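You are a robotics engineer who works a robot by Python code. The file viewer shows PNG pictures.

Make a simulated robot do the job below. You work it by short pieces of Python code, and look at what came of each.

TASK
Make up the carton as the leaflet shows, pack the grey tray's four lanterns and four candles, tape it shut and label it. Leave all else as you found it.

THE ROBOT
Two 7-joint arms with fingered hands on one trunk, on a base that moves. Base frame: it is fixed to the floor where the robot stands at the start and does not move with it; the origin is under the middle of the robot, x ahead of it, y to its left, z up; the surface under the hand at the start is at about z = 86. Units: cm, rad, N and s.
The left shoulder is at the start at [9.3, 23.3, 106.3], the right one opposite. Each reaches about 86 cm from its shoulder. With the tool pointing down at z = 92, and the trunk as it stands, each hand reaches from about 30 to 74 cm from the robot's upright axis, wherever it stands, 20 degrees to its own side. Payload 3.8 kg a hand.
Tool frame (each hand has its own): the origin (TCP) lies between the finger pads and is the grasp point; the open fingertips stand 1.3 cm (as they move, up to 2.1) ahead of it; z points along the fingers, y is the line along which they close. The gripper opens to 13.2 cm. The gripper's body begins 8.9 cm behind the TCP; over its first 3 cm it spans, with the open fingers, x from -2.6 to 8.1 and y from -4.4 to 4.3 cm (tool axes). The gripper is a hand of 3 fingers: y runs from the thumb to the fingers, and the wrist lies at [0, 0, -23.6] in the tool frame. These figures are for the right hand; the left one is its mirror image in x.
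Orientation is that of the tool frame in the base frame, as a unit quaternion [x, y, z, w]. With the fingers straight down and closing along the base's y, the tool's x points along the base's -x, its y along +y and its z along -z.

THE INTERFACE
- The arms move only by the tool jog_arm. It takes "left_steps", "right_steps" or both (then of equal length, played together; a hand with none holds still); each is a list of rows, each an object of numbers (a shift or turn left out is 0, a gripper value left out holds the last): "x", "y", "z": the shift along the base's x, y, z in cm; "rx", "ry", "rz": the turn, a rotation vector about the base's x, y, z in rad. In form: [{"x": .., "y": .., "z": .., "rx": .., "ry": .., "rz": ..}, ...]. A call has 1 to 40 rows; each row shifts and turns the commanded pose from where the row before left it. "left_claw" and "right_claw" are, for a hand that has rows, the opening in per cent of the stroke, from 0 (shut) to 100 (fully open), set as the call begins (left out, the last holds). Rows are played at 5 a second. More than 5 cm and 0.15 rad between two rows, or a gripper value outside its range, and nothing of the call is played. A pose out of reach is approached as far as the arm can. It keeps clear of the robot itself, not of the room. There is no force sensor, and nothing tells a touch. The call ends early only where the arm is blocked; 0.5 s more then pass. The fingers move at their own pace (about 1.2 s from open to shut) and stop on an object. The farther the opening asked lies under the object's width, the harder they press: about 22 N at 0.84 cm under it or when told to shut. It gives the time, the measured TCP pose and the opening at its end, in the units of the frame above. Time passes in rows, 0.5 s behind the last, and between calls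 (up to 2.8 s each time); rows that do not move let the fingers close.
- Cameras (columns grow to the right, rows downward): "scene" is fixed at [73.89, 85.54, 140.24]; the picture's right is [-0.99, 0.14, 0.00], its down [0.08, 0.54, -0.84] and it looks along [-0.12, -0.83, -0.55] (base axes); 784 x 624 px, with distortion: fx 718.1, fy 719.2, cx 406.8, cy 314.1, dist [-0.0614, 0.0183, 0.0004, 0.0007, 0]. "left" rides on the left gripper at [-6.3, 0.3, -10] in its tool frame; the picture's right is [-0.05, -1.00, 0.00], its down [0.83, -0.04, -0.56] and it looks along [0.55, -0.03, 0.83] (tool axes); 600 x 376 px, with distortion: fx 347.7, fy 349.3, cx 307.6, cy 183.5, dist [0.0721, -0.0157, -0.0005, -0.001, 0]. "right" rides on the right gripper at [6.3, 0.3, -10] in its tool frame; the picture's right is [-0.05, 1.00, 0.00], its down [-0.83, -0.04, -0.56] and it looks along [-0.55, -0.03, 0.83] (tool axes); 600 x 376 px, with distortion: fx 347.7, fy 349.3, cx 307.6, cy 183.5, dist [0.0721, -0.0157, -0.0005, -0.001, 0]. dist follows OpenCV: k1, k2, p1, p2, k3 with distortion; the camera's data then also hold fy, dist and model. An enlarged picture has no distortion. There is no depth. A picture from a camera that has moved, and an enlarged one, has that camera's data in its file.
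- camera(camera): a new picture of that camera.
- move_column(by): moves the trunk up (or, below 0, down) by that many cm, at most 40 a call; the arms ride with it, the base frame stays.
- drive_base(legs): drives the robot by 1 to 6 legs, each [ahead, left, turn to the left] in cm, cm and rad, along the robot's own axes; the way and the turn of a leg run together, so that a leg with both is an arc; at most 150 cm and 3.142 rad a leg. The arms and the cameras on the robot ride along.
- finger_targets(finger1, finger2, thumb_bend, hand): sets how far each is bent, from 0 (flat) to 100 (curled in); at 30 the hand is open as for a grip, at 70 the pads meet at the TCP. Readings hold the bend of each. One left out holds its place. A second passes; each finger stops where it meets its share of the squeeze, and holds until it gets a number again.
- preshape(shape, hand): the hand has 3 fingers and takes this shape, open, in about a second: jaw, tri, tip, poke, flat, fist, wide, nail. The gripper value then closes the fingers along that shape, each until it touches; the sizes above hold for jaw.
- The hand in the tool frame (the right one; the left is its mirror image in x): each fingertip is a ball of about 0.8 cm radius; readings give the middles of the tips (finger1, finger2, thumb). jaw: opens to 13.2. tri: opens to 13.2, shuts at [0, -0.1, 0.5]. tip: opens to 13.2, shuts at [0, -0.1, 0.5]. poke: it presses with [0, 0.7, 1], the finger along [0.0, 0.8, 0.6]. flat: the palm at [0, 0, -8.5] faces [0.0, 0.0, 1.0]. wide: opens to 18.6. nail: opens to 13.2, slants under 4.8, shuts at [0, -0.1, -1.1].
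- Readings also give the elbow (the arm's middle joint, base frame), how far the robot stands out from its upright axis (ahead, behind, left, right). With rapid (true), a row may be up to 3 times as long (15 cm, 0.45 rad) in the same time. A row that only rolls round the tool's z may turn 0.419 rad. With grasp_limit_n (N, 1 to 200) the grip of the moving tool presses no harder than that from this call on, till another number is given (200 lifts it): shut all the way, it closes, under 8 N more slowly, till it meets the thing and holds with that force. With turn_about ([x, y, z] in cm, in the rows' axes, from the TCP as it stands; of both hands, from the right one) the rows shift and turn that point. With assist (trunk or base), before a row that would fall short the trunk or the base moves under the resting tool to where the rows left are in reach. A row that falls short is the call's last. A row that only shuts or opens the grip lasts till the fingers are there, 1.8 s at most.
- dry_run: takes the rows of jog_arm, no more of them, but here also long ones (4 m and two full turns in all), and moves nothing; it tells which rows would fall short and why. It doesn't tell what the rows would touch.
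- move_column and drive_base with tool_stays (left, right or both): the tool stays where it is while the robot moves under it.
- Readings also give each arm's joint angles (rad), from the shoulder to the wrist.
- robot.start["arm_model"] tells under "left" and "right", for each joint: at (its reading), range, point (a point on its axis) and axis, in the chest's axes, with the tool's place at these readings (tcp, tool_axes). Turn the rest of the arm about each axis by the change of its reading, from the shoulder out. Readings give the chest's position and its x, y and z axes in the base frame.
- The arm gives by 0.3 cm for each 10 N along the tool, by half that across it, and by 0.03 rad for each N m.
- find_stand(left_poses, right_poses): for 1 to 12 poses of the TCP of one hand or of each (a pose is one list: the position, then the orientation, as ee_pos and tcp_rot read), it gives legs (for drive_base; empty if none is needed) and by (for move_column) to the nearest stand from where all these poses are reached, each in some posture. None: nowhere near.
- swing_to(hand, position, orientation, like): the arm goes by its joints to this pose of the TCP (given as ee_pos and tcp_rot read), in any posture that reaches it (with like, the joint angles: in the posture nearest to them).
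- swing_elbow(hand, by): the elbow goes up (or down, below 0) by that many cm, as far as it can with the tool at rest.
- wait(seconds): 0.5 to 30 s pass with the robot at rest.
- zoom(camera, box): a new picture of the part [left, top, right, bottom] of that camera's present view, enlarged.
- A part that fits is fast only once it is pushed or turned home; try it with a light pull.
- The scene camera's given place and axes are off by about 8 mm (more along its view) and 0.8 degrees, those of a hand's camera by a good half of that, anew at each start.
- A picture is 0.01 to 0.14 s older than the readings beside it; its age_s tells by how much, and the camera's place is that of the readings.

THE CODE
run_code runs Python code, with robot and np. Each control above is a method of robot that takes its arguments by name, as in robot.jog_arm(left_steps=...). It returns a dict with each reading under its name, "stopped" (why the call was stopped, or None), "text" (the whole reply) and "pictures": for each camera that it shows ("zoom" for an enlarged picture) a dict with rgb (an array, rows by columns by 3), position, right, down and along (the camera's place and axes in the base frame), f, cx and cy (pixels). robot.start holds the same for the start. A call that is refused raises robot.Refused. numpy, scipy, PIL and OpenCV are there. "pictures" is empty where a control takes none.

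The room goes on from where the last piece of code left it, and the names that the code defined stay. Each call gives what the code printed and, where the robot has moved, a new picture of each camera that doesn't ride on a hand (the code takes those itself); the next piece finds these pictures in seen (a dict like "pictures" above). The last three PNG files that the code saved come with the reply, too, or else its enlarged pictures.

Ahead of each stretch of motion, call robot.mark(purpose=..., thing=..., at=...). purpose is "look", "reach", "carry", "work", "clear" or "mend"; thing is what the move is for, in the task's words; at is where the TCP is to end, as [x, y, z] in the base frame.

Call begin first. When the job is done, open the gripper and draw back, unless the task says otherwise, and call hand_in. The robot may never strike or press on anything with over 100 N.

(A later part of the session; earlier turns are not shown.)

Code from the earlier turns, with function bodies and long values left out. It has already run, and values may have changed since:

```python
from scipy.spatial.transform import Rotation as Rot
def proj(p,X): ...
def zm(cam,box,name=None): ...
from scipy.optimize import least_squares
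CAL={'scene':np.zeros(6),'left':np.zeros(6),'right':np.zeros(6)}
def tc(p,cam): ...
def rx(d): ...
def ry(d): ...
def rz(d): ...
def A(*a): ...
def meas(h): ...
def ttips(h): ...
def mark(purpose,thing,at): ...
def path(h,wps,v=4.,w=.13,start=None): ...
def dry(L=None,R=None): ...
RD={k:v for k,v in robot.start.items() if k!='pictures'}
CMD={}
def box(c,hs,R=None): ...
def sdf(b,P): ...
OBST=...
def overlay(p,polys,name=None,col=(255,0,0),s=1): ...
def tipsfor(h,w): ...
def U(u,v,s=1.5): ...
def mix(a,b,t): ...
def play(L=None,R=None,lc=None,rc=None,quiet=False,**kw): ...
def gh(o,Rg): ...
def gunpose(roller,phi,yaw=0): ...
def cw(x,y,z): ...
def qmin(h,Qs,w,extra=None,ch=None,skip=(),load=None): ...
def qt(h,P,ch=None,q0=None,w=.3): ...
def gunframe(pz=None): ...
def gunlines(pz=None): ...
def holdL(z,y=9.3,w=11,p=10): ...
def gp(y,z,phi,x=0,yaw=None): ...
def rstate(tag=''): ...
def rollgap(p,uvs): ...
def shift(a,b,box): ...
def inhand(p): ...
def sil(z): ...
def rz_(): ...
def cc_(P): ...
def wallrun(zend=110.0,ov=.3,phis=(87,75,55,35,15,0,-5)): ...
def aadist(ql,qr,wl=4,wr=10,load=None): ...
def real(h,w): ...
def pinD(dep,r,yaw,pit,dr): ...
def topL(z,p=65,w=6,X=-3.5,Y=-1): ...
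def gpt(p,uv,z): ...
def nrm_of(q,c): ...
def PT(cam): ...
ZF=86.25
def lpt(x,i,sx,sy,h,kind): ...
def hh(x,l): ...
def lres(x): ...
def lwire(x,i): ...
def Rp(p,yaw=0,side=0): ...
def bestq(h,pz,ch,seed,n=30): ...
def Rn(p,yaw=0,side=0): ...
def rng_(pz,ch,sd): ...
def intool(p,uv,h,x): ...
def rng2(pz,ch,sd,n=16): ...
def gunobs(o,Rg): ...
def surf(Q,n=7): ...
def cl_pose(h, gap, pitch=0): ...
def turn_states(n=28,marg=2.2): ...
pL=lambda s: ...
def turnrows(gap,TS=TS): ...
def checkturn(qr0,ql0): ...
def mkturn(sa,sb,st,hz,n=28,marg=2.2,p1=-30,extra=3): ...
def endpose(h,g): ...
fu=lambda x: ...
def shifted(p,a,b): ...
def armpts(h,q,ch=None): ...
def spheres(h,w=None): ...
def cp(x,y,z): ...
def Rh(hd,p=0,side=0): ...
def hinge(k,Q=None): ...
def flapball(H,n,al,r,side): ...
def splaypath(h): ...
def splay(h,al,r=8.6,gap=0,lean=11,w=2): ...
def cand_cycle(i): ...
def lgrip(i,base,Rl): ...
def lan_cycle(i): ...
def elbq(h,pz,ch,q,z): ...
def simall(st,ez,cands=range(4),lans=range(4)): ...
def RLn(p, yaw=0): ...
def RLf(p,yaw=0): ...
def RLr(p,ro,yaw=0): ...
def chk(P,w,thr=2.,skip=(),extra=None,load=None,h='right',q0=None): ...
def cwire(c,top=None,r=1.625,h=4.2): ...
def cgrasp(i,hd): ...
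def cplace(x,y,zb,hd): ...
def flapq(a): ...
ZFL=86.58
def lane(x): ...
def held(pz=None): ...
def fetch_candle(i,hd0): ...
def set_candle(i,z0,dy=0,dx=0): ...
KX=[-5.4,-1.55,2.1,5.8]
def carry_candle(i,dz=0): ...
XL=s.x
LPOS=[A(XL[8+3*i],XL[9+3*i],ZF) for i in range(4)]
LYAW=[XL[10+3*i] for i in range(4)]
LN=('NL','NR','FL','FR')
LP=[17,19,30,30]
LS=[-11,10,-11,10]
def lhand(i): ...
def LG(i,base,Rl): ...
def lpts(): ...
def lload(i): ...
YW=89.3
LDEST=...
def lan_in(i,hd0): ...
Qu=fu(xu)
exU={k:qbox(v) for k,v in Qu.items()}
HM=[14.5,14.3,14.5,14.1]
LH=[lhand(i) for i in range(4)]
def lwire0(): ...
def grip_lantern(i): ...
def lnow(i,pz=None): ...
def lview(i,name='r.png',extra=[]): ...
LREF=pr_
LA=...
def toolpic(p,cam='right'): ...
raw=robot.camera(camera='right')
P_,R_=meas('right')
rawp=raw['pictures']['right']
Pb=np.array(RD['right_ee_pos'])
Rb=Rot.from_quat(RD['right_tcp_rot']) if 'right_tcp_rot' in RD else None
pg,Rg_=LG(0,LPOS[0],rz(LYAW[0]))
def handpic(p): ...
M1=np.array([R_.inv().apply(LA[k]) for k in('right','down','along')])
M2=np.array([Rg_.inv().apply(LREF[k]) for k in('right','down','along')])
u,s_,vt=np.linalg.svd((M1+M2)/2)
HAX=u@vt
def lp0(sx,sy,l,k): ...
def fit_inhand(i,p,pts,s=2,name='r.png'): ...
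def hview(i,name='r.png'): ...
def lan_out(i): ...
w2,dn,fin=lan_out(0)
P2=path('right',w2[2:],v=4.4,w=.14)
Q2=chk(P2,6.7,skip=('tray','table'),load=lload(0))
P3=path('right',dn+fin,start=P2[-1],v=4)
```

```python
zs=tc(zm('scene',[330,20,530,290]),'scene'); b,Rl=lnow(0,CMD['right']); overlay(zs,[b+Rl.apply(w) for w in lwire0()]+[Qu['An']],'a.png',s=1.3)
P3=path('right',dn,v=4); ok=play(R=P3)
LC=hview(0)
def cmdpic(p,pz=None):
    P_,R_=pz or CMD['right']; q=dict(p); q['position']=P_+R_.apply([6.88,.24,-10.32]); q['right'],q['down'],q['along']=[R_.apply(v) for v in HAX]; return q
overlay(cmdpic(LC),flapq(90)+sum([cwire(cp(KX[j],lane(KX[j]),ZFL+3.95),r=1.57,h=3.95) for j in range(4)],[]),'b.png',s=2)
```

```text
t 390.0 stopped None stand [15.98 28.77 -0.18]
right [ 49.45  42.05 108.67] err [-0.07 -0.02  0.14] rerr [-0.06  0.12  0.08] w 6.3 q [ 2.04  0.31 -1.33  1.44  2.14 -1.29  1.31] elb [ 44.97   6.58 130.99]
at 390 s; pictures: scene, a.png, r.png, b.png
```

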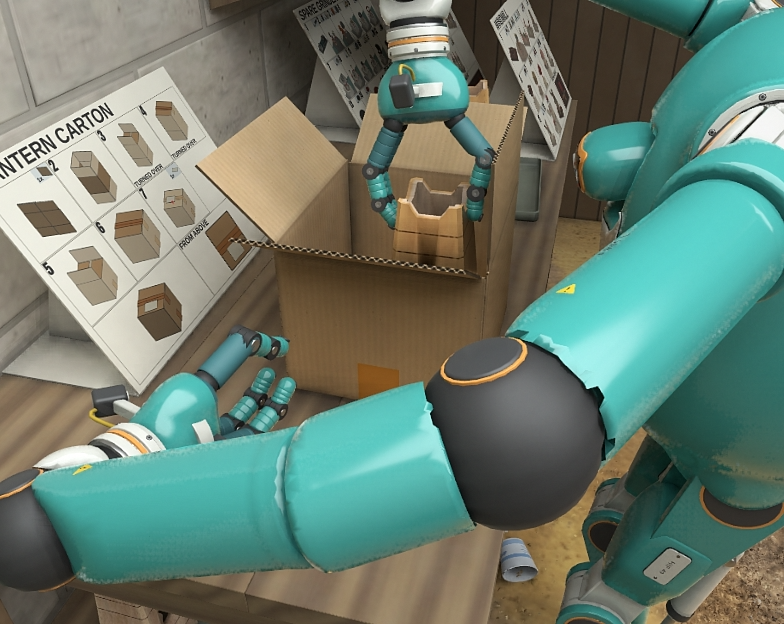

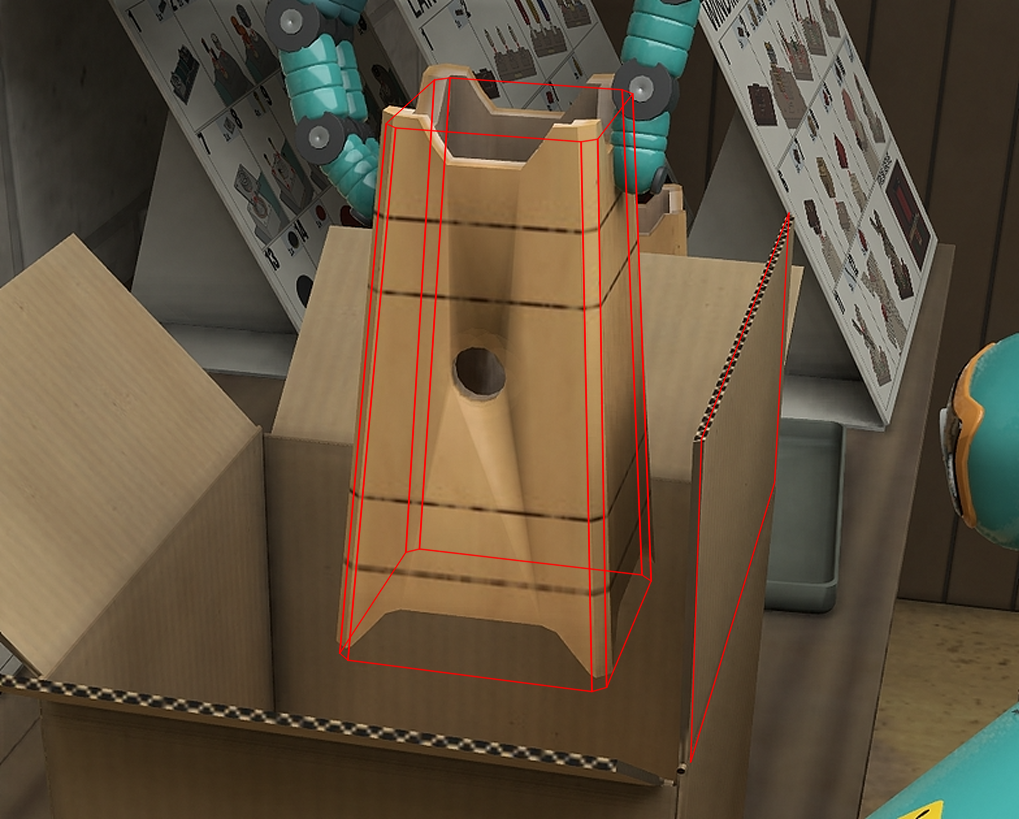

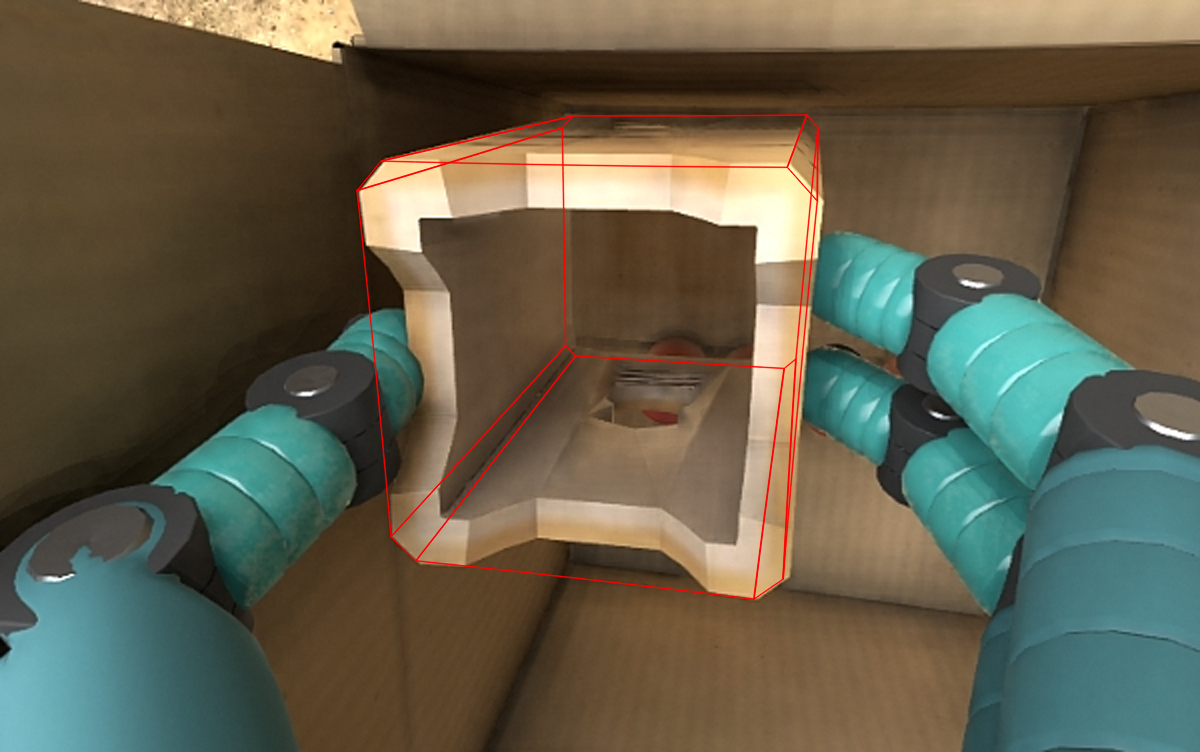

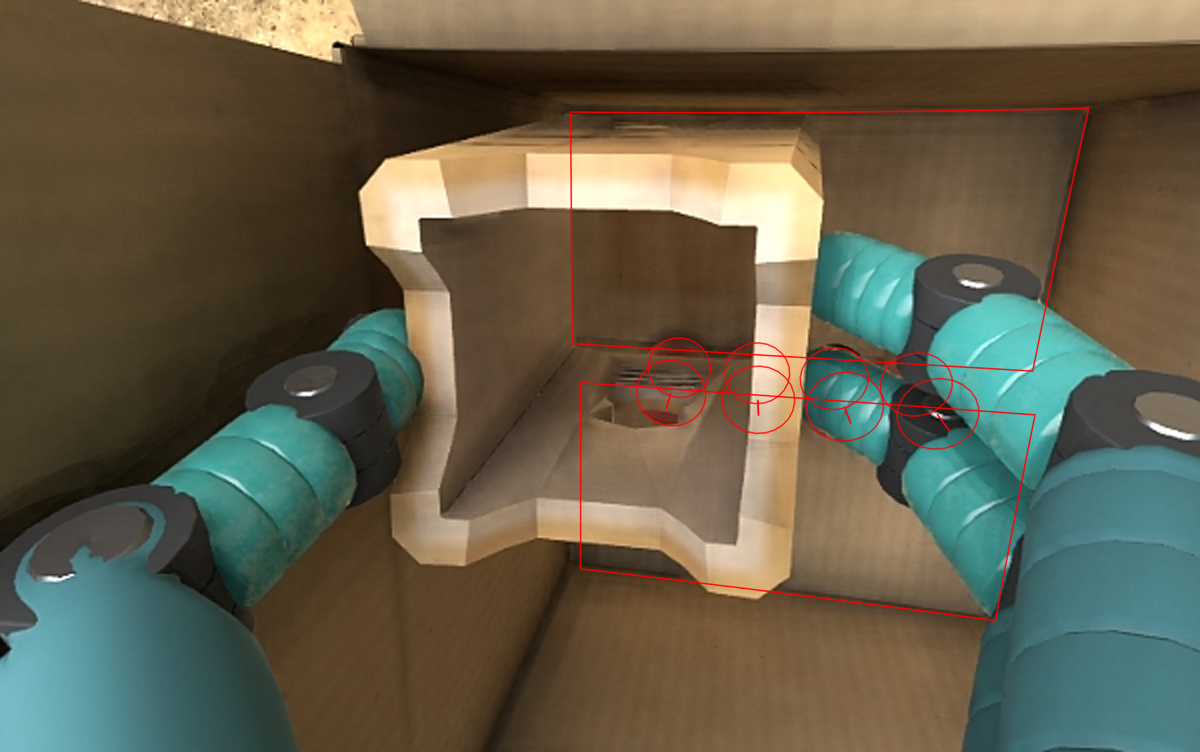

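```python
def lan_down(i,d=None,dz=-.1):
    d=LDEST[i] if d is None else d; h0=lhand(i)[0][2]; f=LG(i,d,rz(YW)); f=(A(f[0][0],f[0][1],ZFL+h0+dz),f[1])
    P=[(f[0]+A(0,0,z),f[1]) for z in(4.2,2.2,.9,.3,0)]
    ok=play(R=P); return hview(i)
LD=lan_down(0)
print(shift(LC,LD,(215,90,390,280)))
ps=PT('scene'); print('carton shift',shift(seen['scene'],ps,(190,90,330,240)))
```

```text
t 391.5 stopped None stand [15.99 28.78 -0.18]
right [ 49.57  42.13 101.55] err [0.05 0.06 0.15] rerr [-0.15  0.18  0.09] w 6.3 q [ 1.96  0.28 -1.43  1.49  2.05 -1.18  1.32] elb [ 45.98   6.66 127.54]
[-0.05  0.1 ]
carton shift [-0.02  0.01]
at 391 s; pictures: scene, r.png
```

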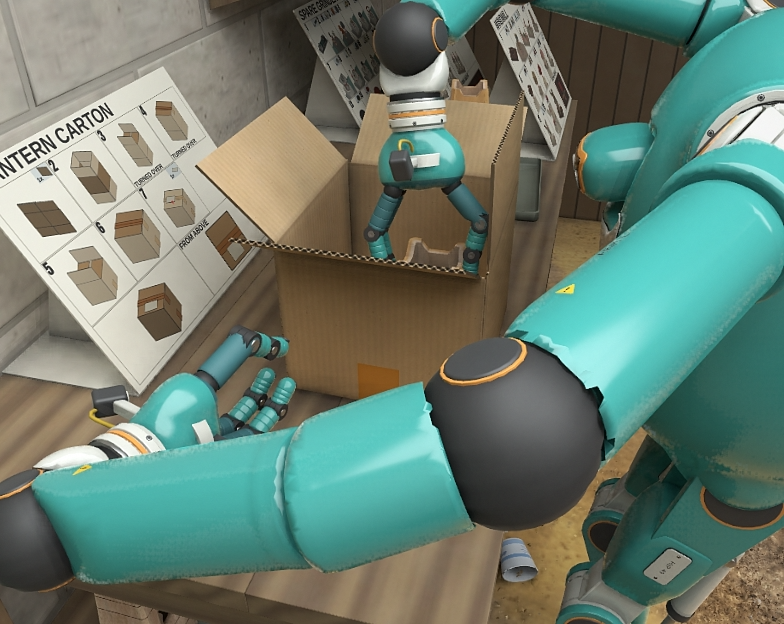

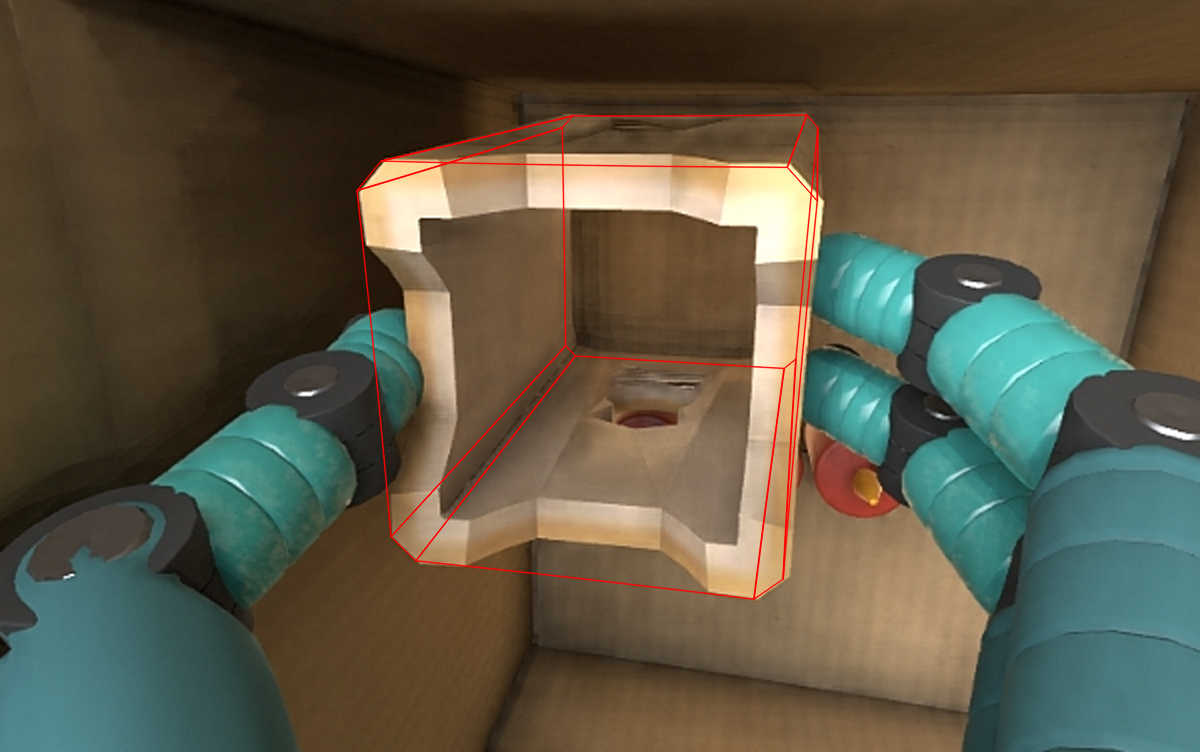

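```python
def lan_release(i):
    p,R=CMD['right']; sx=1 if i%2==0 else -1
    mark('clear','lantern',p+A(0,0,8))
    ok=play(R=[(p,R)],rc=8./13.2*100,quiet=True)
    up=[(p+A(.15*sx,0,2),R),(p+A(.5*sx,0,4.5),R),(p+A(1.5*sx,-1,8),R)]
    OBST['L%d'%i]=box(LDEST[i]+A(0,0,8.6),A(3.6,3.6,8.6),rz(YW)); chk(up,8.)
    ok=play(R=up); q=PT('right')
    overlay(cmdpic(q),flapq(90)+[LDEST[j]+rz(YW).apply(w) for j in range(i+1) for w in lwire0()],'r.png',s=2); return q
LE=lan_release(0)
```

```text
right 3 rows e0.00 q2 0.33 dq 0.08 |q6| 1.33 |q7| 1.3 elb [ 45.   6. 131.] {'L0': (-0.0, 0, 36), 'A': (0.9, 0, 38), 'An': (0.7, 0, 40)}
t 393.7 stopped None stand [15.98 28.77 -0.18]
right [ 50.96  41.04 109.44] err [-0.06 -0.03  0.04] rerr [-0.15  0.18  0.09] w 7.99 q [ 2.04  0.33 -1.34  1.41  2.16 -1.32  1.26] elb [ 45.13   6.29 130.88]
at 394 s; pictures: scene, r.png
```

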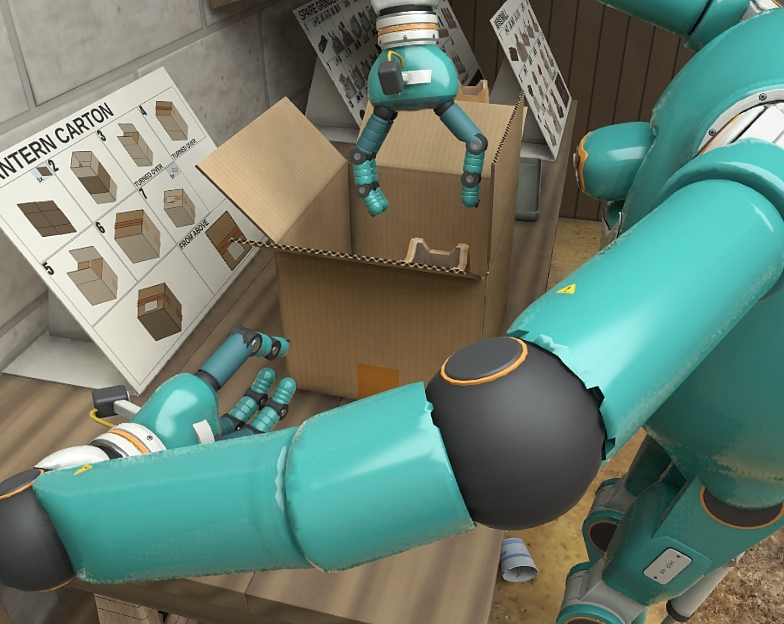

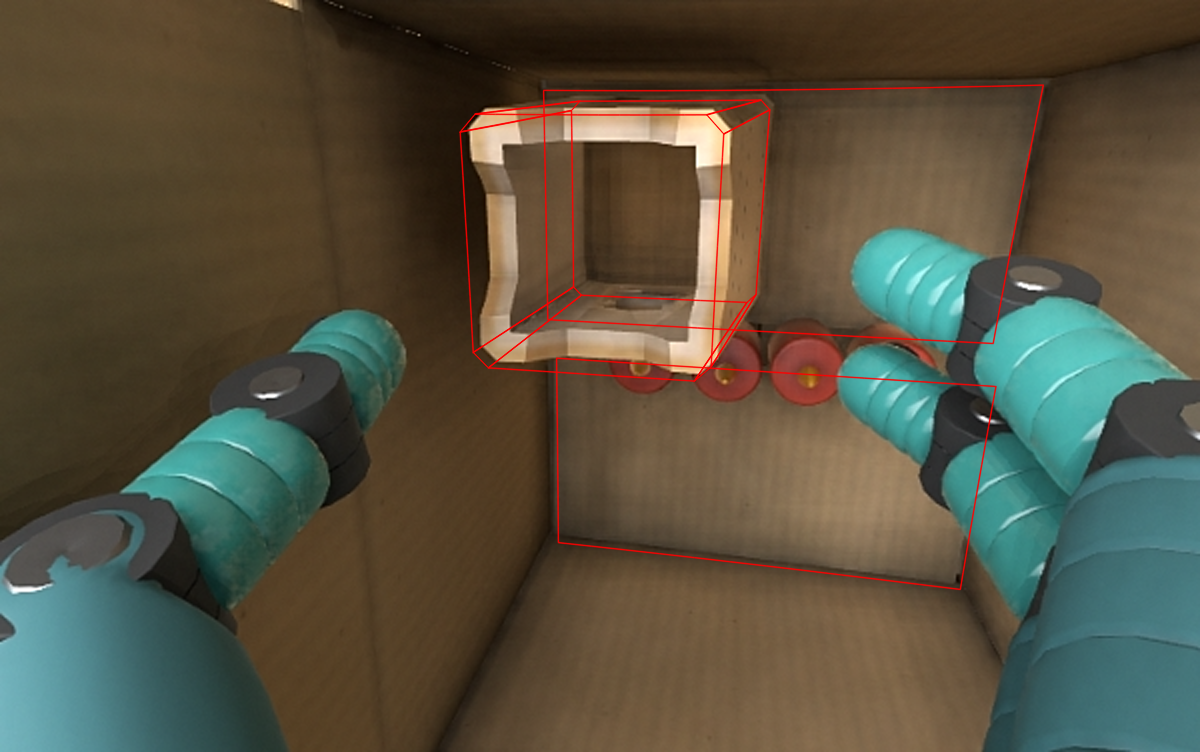

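```python
LDEST[0]=LDEST[0]+A(.12,0,0); LDEST[1]=LDEST[1]+A(.08,0,0)
def lan_in(i):
    g=LG(i,LPOS[i],rz(LYAW[i])); p,R0=CMD['right']; f=lambda t:mix(R0,g[1],t)
    pre=(g[0]-rz(LYAW[i]).apply([7.5,0,0])+A(0,0,2.2 if i<2 else 1.),g[1])
    w=[(A(52.5,min(p[1]-3,27),114),f(.1)),(A(49,12,116),f(.45)),(A(46,-1,113),f(.8))]
    if i<2: w+=[(A(46.5,pre[0][1]+4,107),f(.97))]
    else: w+=[(A(48,pre[0][1]*.8,106),f(.97)),(A(54,pre[0][1]-.5,102.6),g[1])]
    return w+[pre],g
def plan_lantern(i):
    w,g=lan_in(i); P=path('right',w+[g],v=4.6,w=.145); Qs=chk(P,9.6)
    w2,dn,fin=lan_out(i); P2=path('right',w2,start=g,v=4.4,w=.14); Q2=chk(P2,6.7,skip=(LN[i],'tray','table'),load=lload(i),q0=Qs[-1])
    P3=path('right',dn+fin,start=P2[-1],v=4); Q3=chk(P3,6.7,skip=(LN[i],'tray','table','Bf','Cf','Af','Df'),load=lload(i),q0=Q2[-1]); chk(P3[-1:],8.,q0=Q3[-1])
    dry(R=P); return P,Qs
P,Qs=plan_lantern(1)
```

```text
right 21 rows e0.00 q2 1.98 dq 0.14 |q6| 1.39 |q7| 2.1 elb [ 19. -26. 129.] {'NR': (0.7, 20, 30), 'An': (1.8, 4, 38)}
right 24 rows e0.00 q2 1.91 dq 0.12 |q6| 1.55 |q7| 2.0 elb [ 42.   7. 138.] {'rimR': (0.4, 0, 60), 'Bn': (1.6, 16, 74)}
right 8 rows e0.00 q2 0.38 dq 0.07 |q6| 1.28 |q7| 1.4 elb [ 46.   7. 129.] {'K1': (1.5, 7, 59), 'K2': (0.9, 7, 74), 'K3': (0.9, 7, 66), 'L0': (-0.3, 7, 39), 'C': (0.6, 5, 61), 'Cn': (1.5, 4, 141), 'D': (0.6, 7, 23), 'Dn': (0.6, 7, 23)}
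right 1 rows e0.00 q2 0.30 dq 0.00 |q6| 0.97 |q7| 1.4 elb [ 46.   7. 129.] {'L0': (-0.6, 0, 39), 'D': (0.3, 0, 22), 'Dn': (0.3, 0, 23)}
every row is in reach
right fingertips at the last pose, as now bent (base frame): [[43.9, -46.5, 101.8], [41.7, -46.1, 101.1], [45.1, -36.9, 100.0]]
at 394 s; pictures: scene
```

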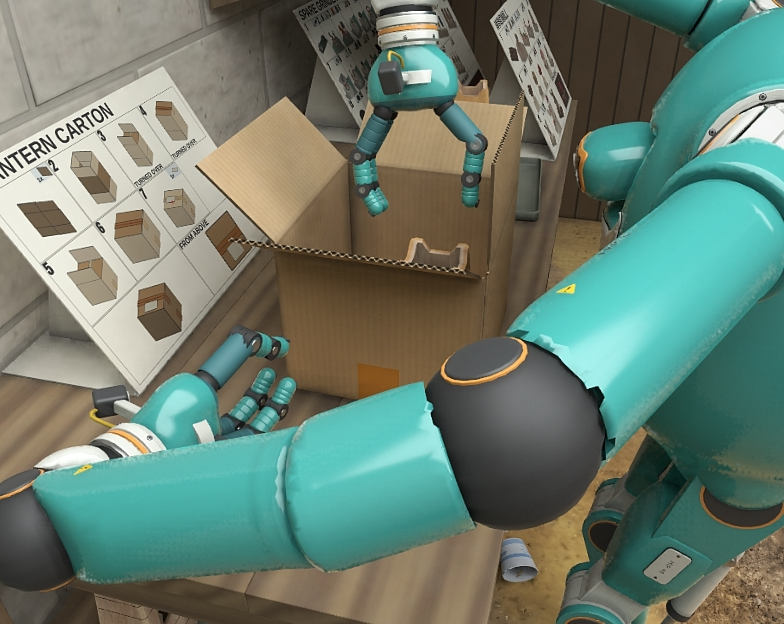

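```python
def lobst(j):
    d=LDEST[j]; R=rz(YW); o={'L%da'%j:box(d+A(0,0,3),A(4.6,4.6,3),R),'L%db'%j:box(d+A(0,0,9.2),A(4.1,4.1,3.2),R),'L%dc'%j:box(d+A(0,0,14.15),A(3.45,3.45,1.75),R)}
    for a,(sx,sy) in enumerate(((1,1),(1,-1),(-1,1),(-1,-1))): o['L%dp%d'%(j,a)]=box(d+R.apply([sx*2.4,sy*2.4,16.55]),A(.85,.85,.68),R)
    return o
del OBST['L0']; OBST.update(lobst(0))
for hm,sd,dx in((14.3,10,0),(14.6,10,0),(14.65,8,0),(14.65,9,.1),(14.65,11,.2)):
    HM[1]=hm; LS[1]=sd; LH[1]=lhand(1); pz=LG(1,LDEST[1]+A(dx,0,0),rz(YW)); o=[]
    for w in(6.7,7.7):
        S,r=spheres('right',w); X=pz[0]+pz[1].apply(S); o.append((round(min((sdf(b,X)-r).min() for k,b in OBST.items() if k.startswith('L0')),2),round(min((sdf(exU[k],X)-r).min() for k in('D','Dn')),2)))
    print(hm,sd,dx,o)
```

```text
14.3 10 0 [(np.float64(-0.02), np.float64(0.59)), (np.float64(-0.05), np.float64(0.38))]
14.6 10 0 [(np.float64(0.11), np.float64(0.64)), (np.float64(-0.05), np.float64(0.39))]
14.65 8 0 [(np.float64(0.16), np.float64(0.48)), (np.float64(-0.02), np.float64(0.28))]
14.65 9 0.1 [(np.float64(0.22), np.float64(0.47)), (np.float64(0.04), np.float64(0.24))]
14.65 11 0.2 [(np.float64(0.25), np.float64(0.5)), (np.float64(0.09), np.float64(0.24))]
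at 394 s; pictures: none, as the robot has not moved
```

```python
LO=[0,0,0,0]
def lhand(i):
    R=Rh(0,LP[i],LS[i]); return (A(LO[i],0,HM[i])-R.apply([0,-.05,.46]),R)
for hm,sd,dx,off in((14.65,10,.1,0),(14.65,10,.1,.6),(14.65,10,.1,1.),(14.9,10,.1,1.),(14.9,12,.1,1.),(15.1,10,.1,1.)):
    HM[1]=hm; LS[1]=sd; LO[1]=off; LH[1]=lhand(1); pz=LG(1,LDEST[1]+A(dx,0,0),rz(YW)); o=[]
    for w in(6.7,7.7):
        S,r=spheres('right',w); X=pz[0]+pz[1].apply(S); o.append((round(float(min((sdf(b,X)-r).min() for k,b in OBST.items() if k.startswith('L0'))),2),round(float(min((sdf(exU[k],X)-r).min() for k in('D','Dn'))),2)))
    print(hm,sd,dx,off,o,(LH[1][0]+LH[1][1].apply(tipsfor('right',6.7))).round(1).tolist())
```

```text
14.65 10 0.1 0 [(0.19, 0.53), (0.03, 0.29)] [[0.9, -4.1, 15.7], [-1.4, -4.1, 14.9], [0.2, 4.2, 14.0]]
14.65 10 0.1 0.6 [(0.45, 0.53), (0.13, 0.28)] [[1.5, -4.1, 15.7], [-0.8, -4.1, 14.9], [0.8, 4.2, 14.0]]
14.65 10 0.1 1.0 [(0.45, 0.52), (0.13, 0.27)] [[1.9, -4.1, 15.7], [-0.4, -4.1, 14.9], [1.2, 4.2, 14.0]]
14.9 10 0.1 1.0 [(0.45, 0.5), (0.13, 0.27)] [[1.9, -4.1, 15.9], [-0.4, -4.1, 15.2], [1.2, 4.2, 14.2]]
14.9 12 0.1 1.0 [(0.41, 0.67), (0.09, 0.38)] [[1.9, -4.1, 16.1], [-0.4, -4.1, 15.3], [1.3, 4.1, 14.1]]
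15.1 10 0.1 1.0 [(0.47, 0.51), (0.15, 0.27)] [[1.9, -4.1, 16.1], [-0.4, -4.1, 15.4], [1.2, 4.2, 14.4]]
at 394 s; pictures: none, as the robot has not moved
```

```python
HM[1]=14.75; LS[1]=10; LO[1]=.7; LH[1]=lhand(1); LDEST[1]=LDEST[1]+A(.12,0,0)
w,g=lan_in(1); P=path('right',w+[g],v=4.6,w=.145); Qs=chk(P,9.6); dry(R=P)
if qmin('right',Qs,9.6,exU,skip=('NR',))>.7:
    mark('reach','lantern',g[0]); ok=play(R=P,rc=9.6/13.2*100)
    pr_=PT('right'); LREF=pr_; overlay(cmdpic(pr_),sum([lwire(XL,j) for j in(1,2,3)],[]),'r.png',s=2)
```

```text
right 21 rows e0.00 q2 1.98 dq 0.14 |q6| 1.39 |q7| 2.1 elb [ 20. -26. 129.] {'NR': (0.7, 20, 30), 'An': (1.8, 4, 38)}
every row is in reach
right fingertips at the last pose, as now bent (base frame): [[44.6, -46.6, 102.3], [42.3, -46.2, 101.5], [45.7, -37.0, 100.4]]
t 398.8 stopped None stand [15.99 28.78 -0.18]
right [ 56.85 -21.82 101.59] err [-0.05  0.04  0.15] rerr [ 0.12 -0.11 -0.06] w 9.42 q [ 1.76  1.66 -1.71  1.85  1.59 -1.06  1.79] elb [ 19.9  -25.44 129.25]
at 399 s; pictures: scene, r.png
```

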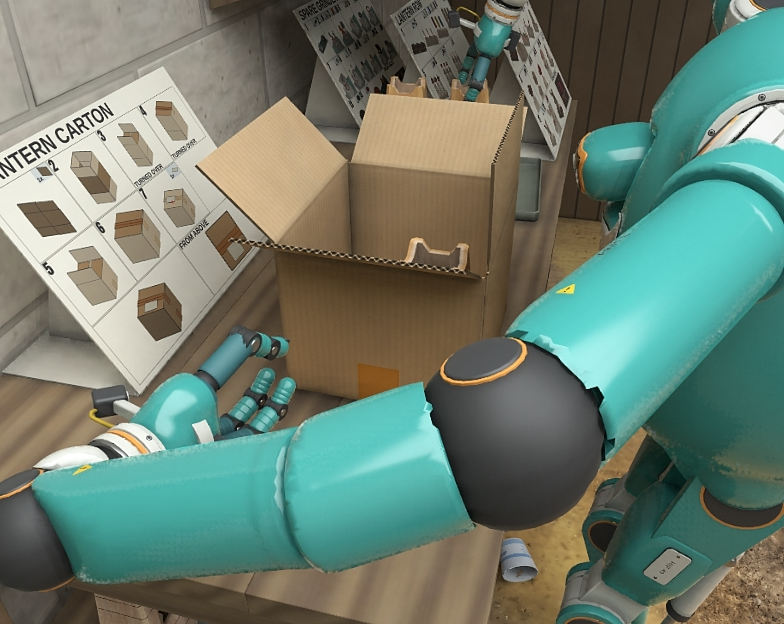

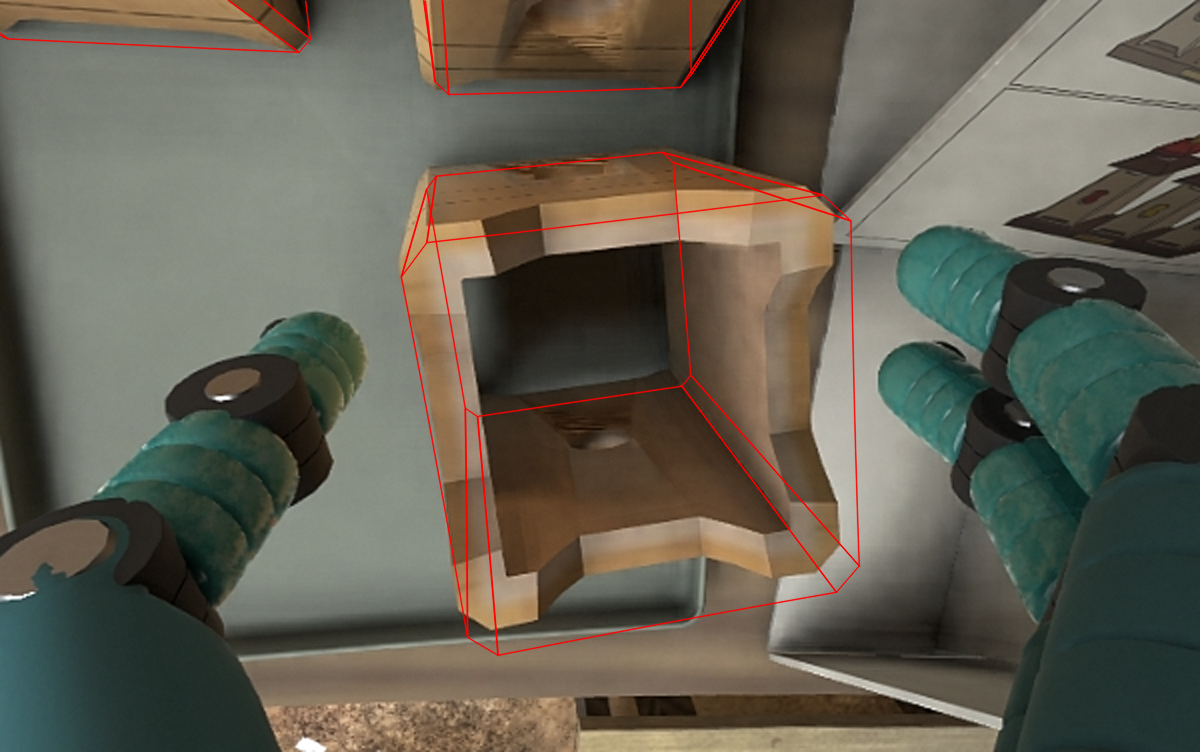

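```python
CIT=A(7.03,.25,-10.56)
def handpic(p):
    q=dict(p); q['position']=CIT; q['right'],q['down'],q['along']=HAX; return q
def cmdpic(p,pz=None):
    P_,R_=pz or CMD['right']; q=dict(p); q['position']=P_+R_.apply(CIT); q['right'],q['down'],q['along']=[R_.apply(v) for v in HAX]; return q
def grip_lantern(i):
    ok=play(R=[CMD['right']],rc=0,grasp_limit_n=200,quiet=True); print('w',RD['right_width'],meas('right')[1].inv().apply(ttips('right')-meas('right')[0]).round(2).tolist())
    OBST.pop(LN[i],None)
overlay(cmdpic(LREF),sum([lwire(XL,j) for j in(1,2,3)],[]),'a.png',s=2)
grip_lantern(1)
w2,dn,fin=lan_out(1); w2[0]=LG(1,LPOS[1]+A(-.3,.3,.8),rz(LYAW[1]))
mark('carry','lantern',fin[-1][0])
P2=path('right',w2[:2],v=4.4,w=.14); Q2=chk(P2,6.9,skip=('tray','table'),load=lload(1))
if 6<RD['right_width']<7.5:
    ok=play(R=P2); LA=hview(1)
```

```text
w 6.29 [[1.22, 3.73, 0.51], [-1.17, 3.82, 0.49], [0.01, -4.29, 0.39]]
right 3 rows e0.00 q2 1.83 dq 0.09 |q6| 1.15 |q7| 1.8 elb [ 14. -26. 130.] {'rimR': (0.7, 0, 60)}
t 401.8 stopped None stand [15.98 28.77 -0.18]
right [ 51.46 -20.83 105.23] err [ 0.05 -0.07  0.29] rerr [ 0.1  -0.1   0.06] w 6.23 q [ 1.81  1.83 -1.65  2.03  1.61 -1.16  1.81] elb [ 14.15 -25.93 129.86]
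at 402 s; pictures: scene, a.png, r.png
```

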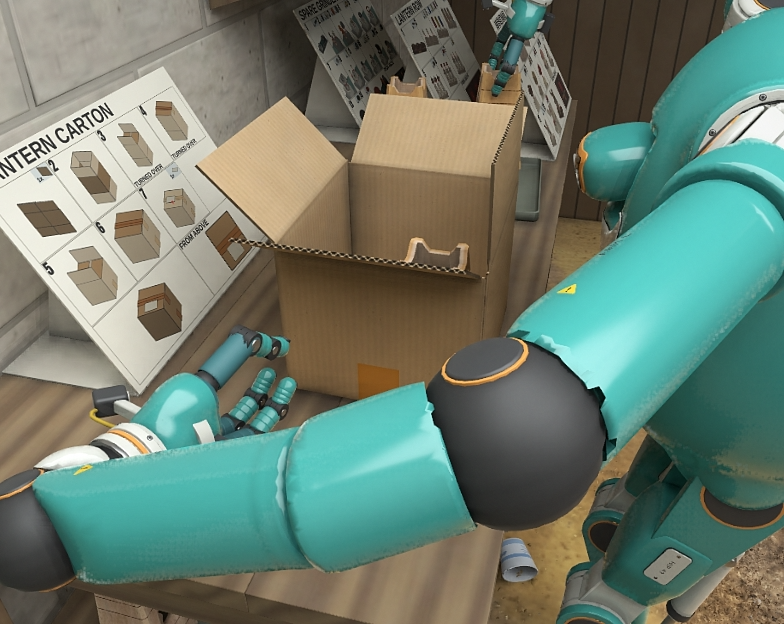

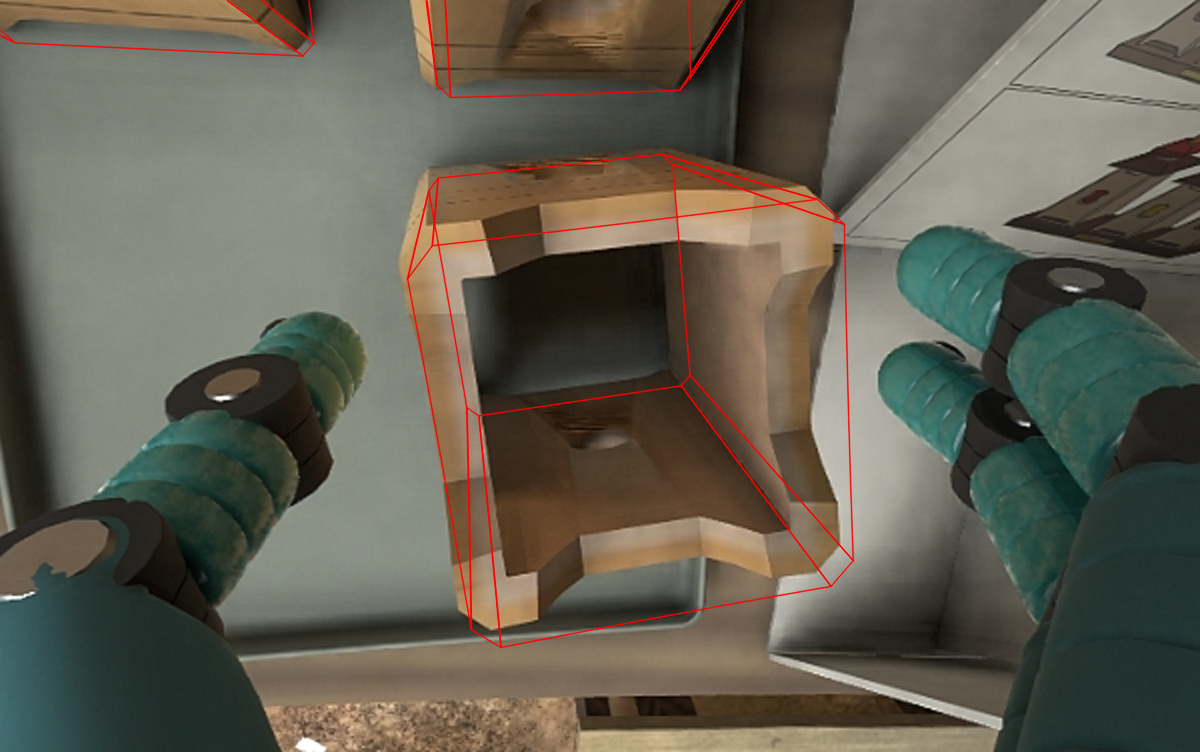

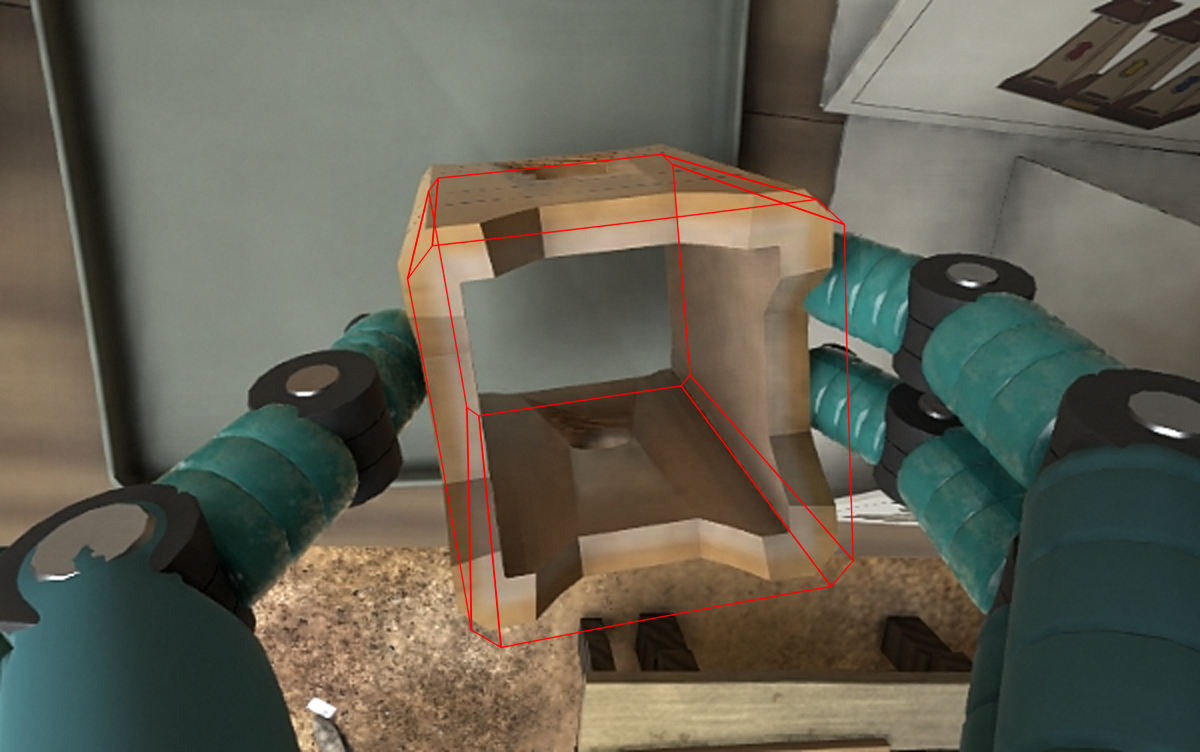

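```python
fit_inhand(1,LA,[((1,1,5,'x'),(425,229)),((1,1,5,'y'),(399,265)),((1,-1,5,'x'),(806,189)),((1,-1,5,'y'),(832,214)),((-1,-1,5,'y'),(840,548)),((-1,-1,5,'x'),(816,573)),((-1,1,5,'x'),(490,630)),((-1,1,5,'y'),(458,612)),((1,1,0,'x'),(432,165)),((1,-1,0,'x'),(661,145))],name='a.png')
def lan_carry(i):
    w2,dn,fin=lan_out(i); k=2 if i<2 else 3
    P2=path('right',w2[k:],v=4.4,w=.14); Q2=chk(P2,6.7,skip=('tray','table'),load=lload(i))
    P3=path('right',dn+fin,start=P2[-1],v=4); Q3=chk(P3,6.7,skip=('tray','table','Bf','Cf','Af','Df'),load=lload(i),q0=Q2[-1],thr=1.2)
    dry(R=P2+P3)
    if qmin('right',Q2,6.7,exU,load=lload(i))>1:
        ok=play(R=P2); p=hview(i)
        zs=tc(zm('scene',[260,20,530,290]),'scene'); b,Rl=lnow(i,CMD['right']); overlay(zs,[b+Rl.apply(w) for w in lwire0()]+[Qu['An'],Qu['Dn']],'b.png',s=1.3)
    return dn
dn=lan_carry(1)
```

```text
shift [ 0.21  0.12 -0.17] rot [-0.1 -0.7 -0.5] res [-0.7  0.6 -0.2 -0.7  0.3  0.   0.6  0.1 -0.6 -0.1  0.1  0.  -0.2 -0.1  0.9  0.   0.9  0.3 -1.3 -0.1]
right 21 rows e0.00 q2 1.88 dq 0.12 |q6| 1.56 |q7| 2.0 elb [ 41.   8. 138.] {'Bn': (1.6, 13, 74)}
right 8 rows e0.00 q2 0.35 dq 0.07 |q6| 1.30 |q7| 1.4 elb [ 45.   7. 130.] {'K2': (0.8, 5, 74), 'K3': (0.9, 7, 66), 'L0a': (0.8, 5, 75), 'L0c': (0.6, 7, 38), 'L0p3': (0.6, 7, 39), 'C': (0.6, 5, 61), 'D': (0.4, 7, 31), 'Dn': (0.3, 7, 31)}
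every row is in reach
right fingertips at the last pose, as now bent (base frame): [[74.8, 16.6, 102.6], [74.0, 14.5, 101.9], [67.2, 18.9, 101.0]]
t 407.2 stopped None stand [15.99 28.78 -0.18]
right [ 59.15  41.44 122.49] err [-0.01 -0.01  0.14] rerr [-0.07  0.18 -0.22] w 6.2 q [ 2.29  0.34 -1.35  1.14  2.11 -1.36  1.19] elb [ 41.21   8.74 138.47]
at 407 s; pictures: scene, a.png, r.png, b.png
```

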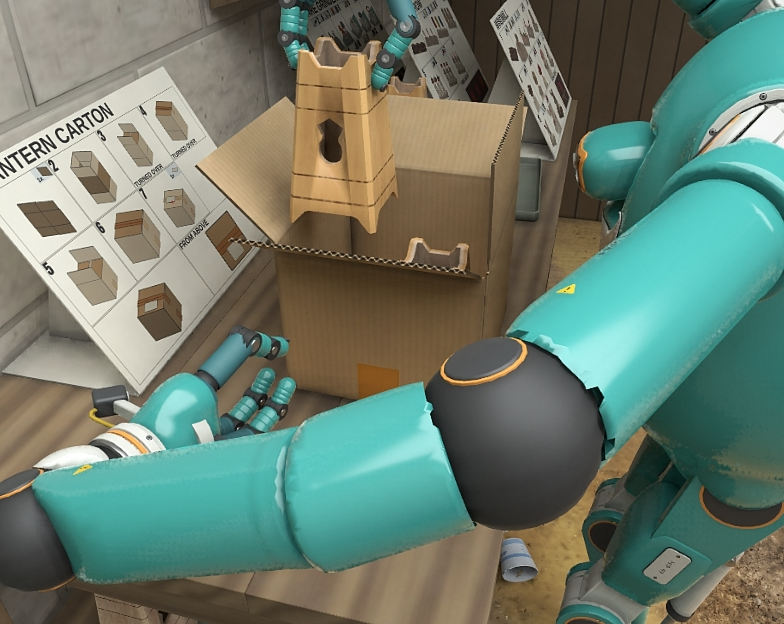

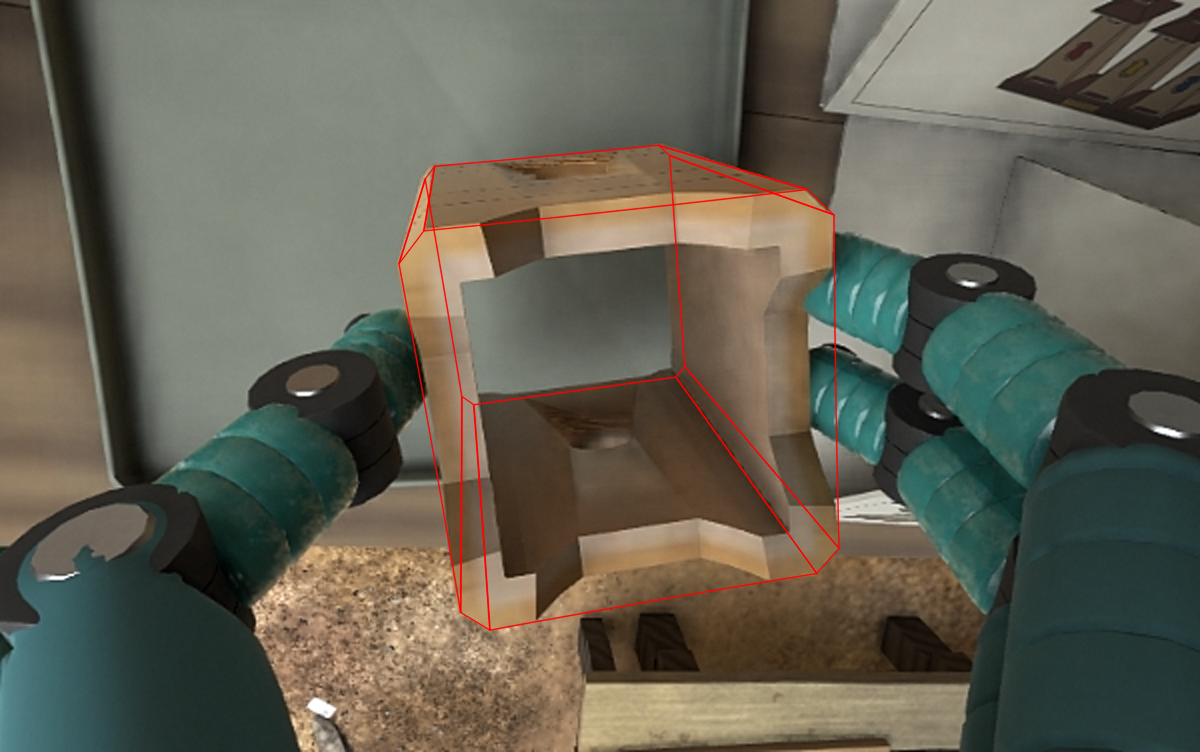

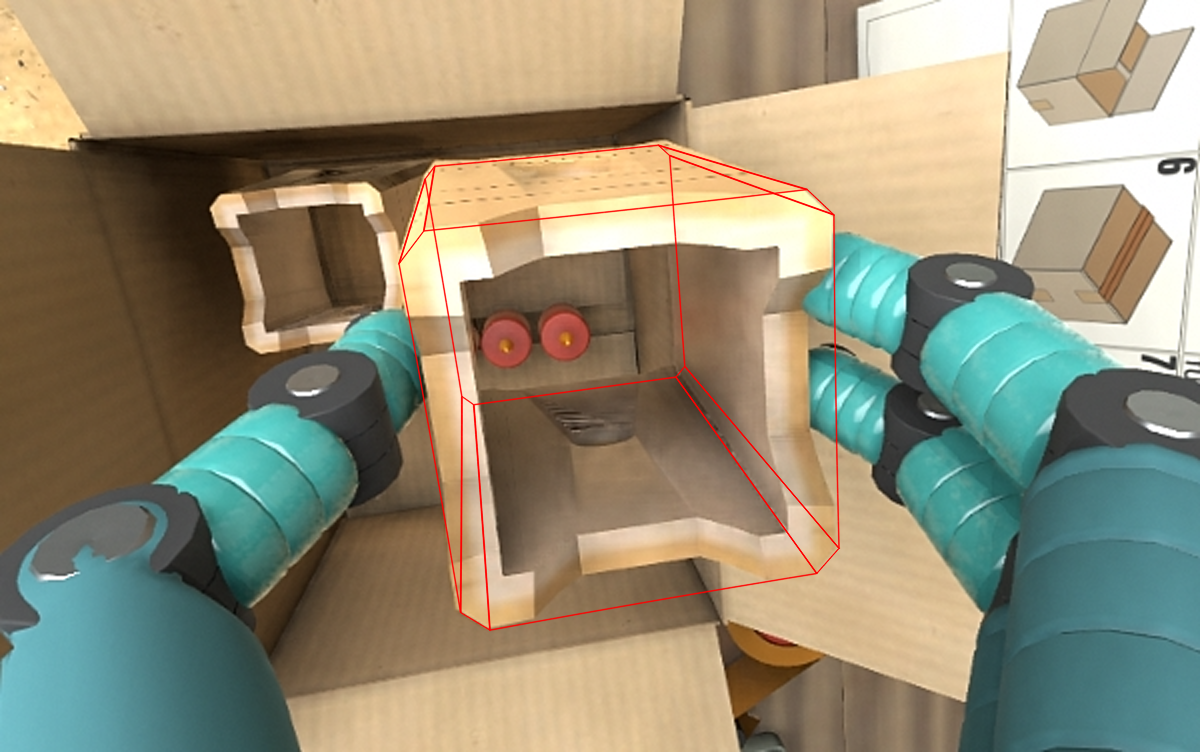

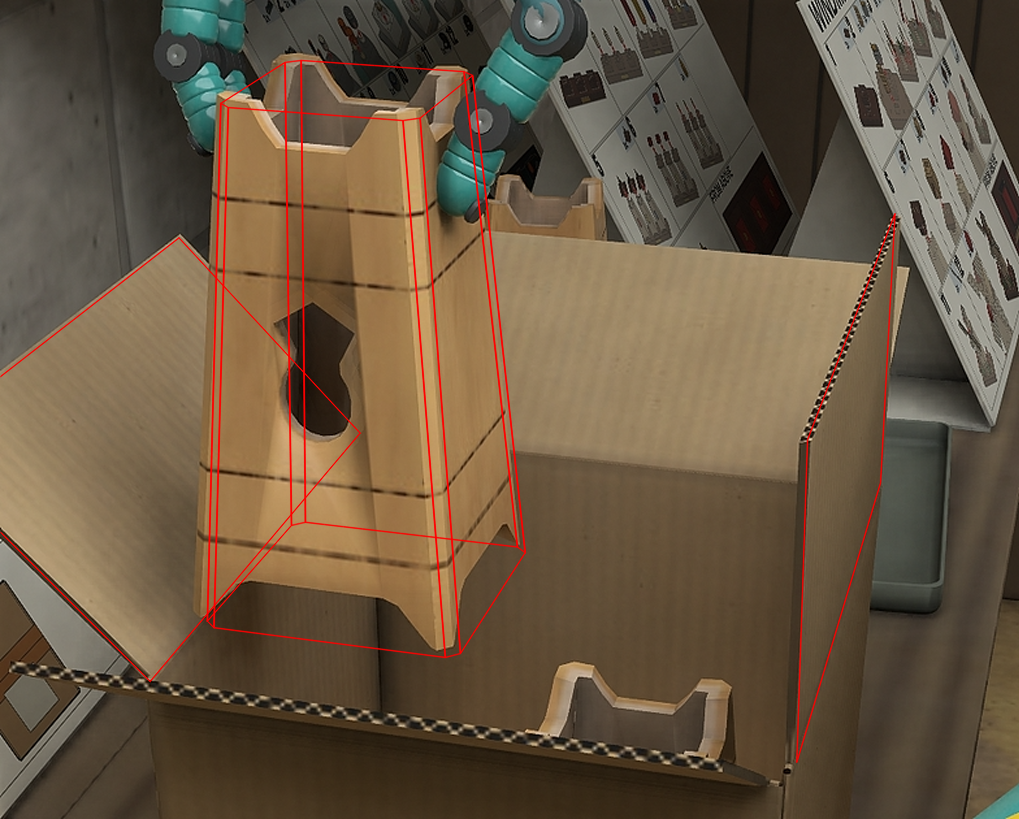

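```python
def lan_lower(i,corr):
    d0=LDEST[i].copy(); LDEST[i]=d0+corr; w2,dn,fin=lan_out(i); LDEST[i]=d0
    ok=play(R=path('right',dn,v=4)); p=PT('right')
    overlay(cmdpic(p),flapq(90)+sum([cwire(cp(KX[j],lane(KX[j]),ZFL+4.1),r=1.57,h=4.1) for j in range(4)],[])+[lnow(i,CMD['right'])[0]+rz(YW).apply(w) for w in lwire0()],'b.png',s=2); return p
S_before=PT('scene')
LC=lan_lower(1,A(-.12,0,0))
```

```text
t 408.7 stopped None stand [15.99 28.78 -0.18]
right [ 59.19  42.52 108.64] err [-0.06  0.07 -0.09] rerr [-0.23  0.15 -0.24] w 6.2 q [ 2.16  0.31 -1.5   1.38  1.97 -1.08  1.33] elb [ 44.09   7.84 133.47]
at 409 s; pictures: scene, b.png
```

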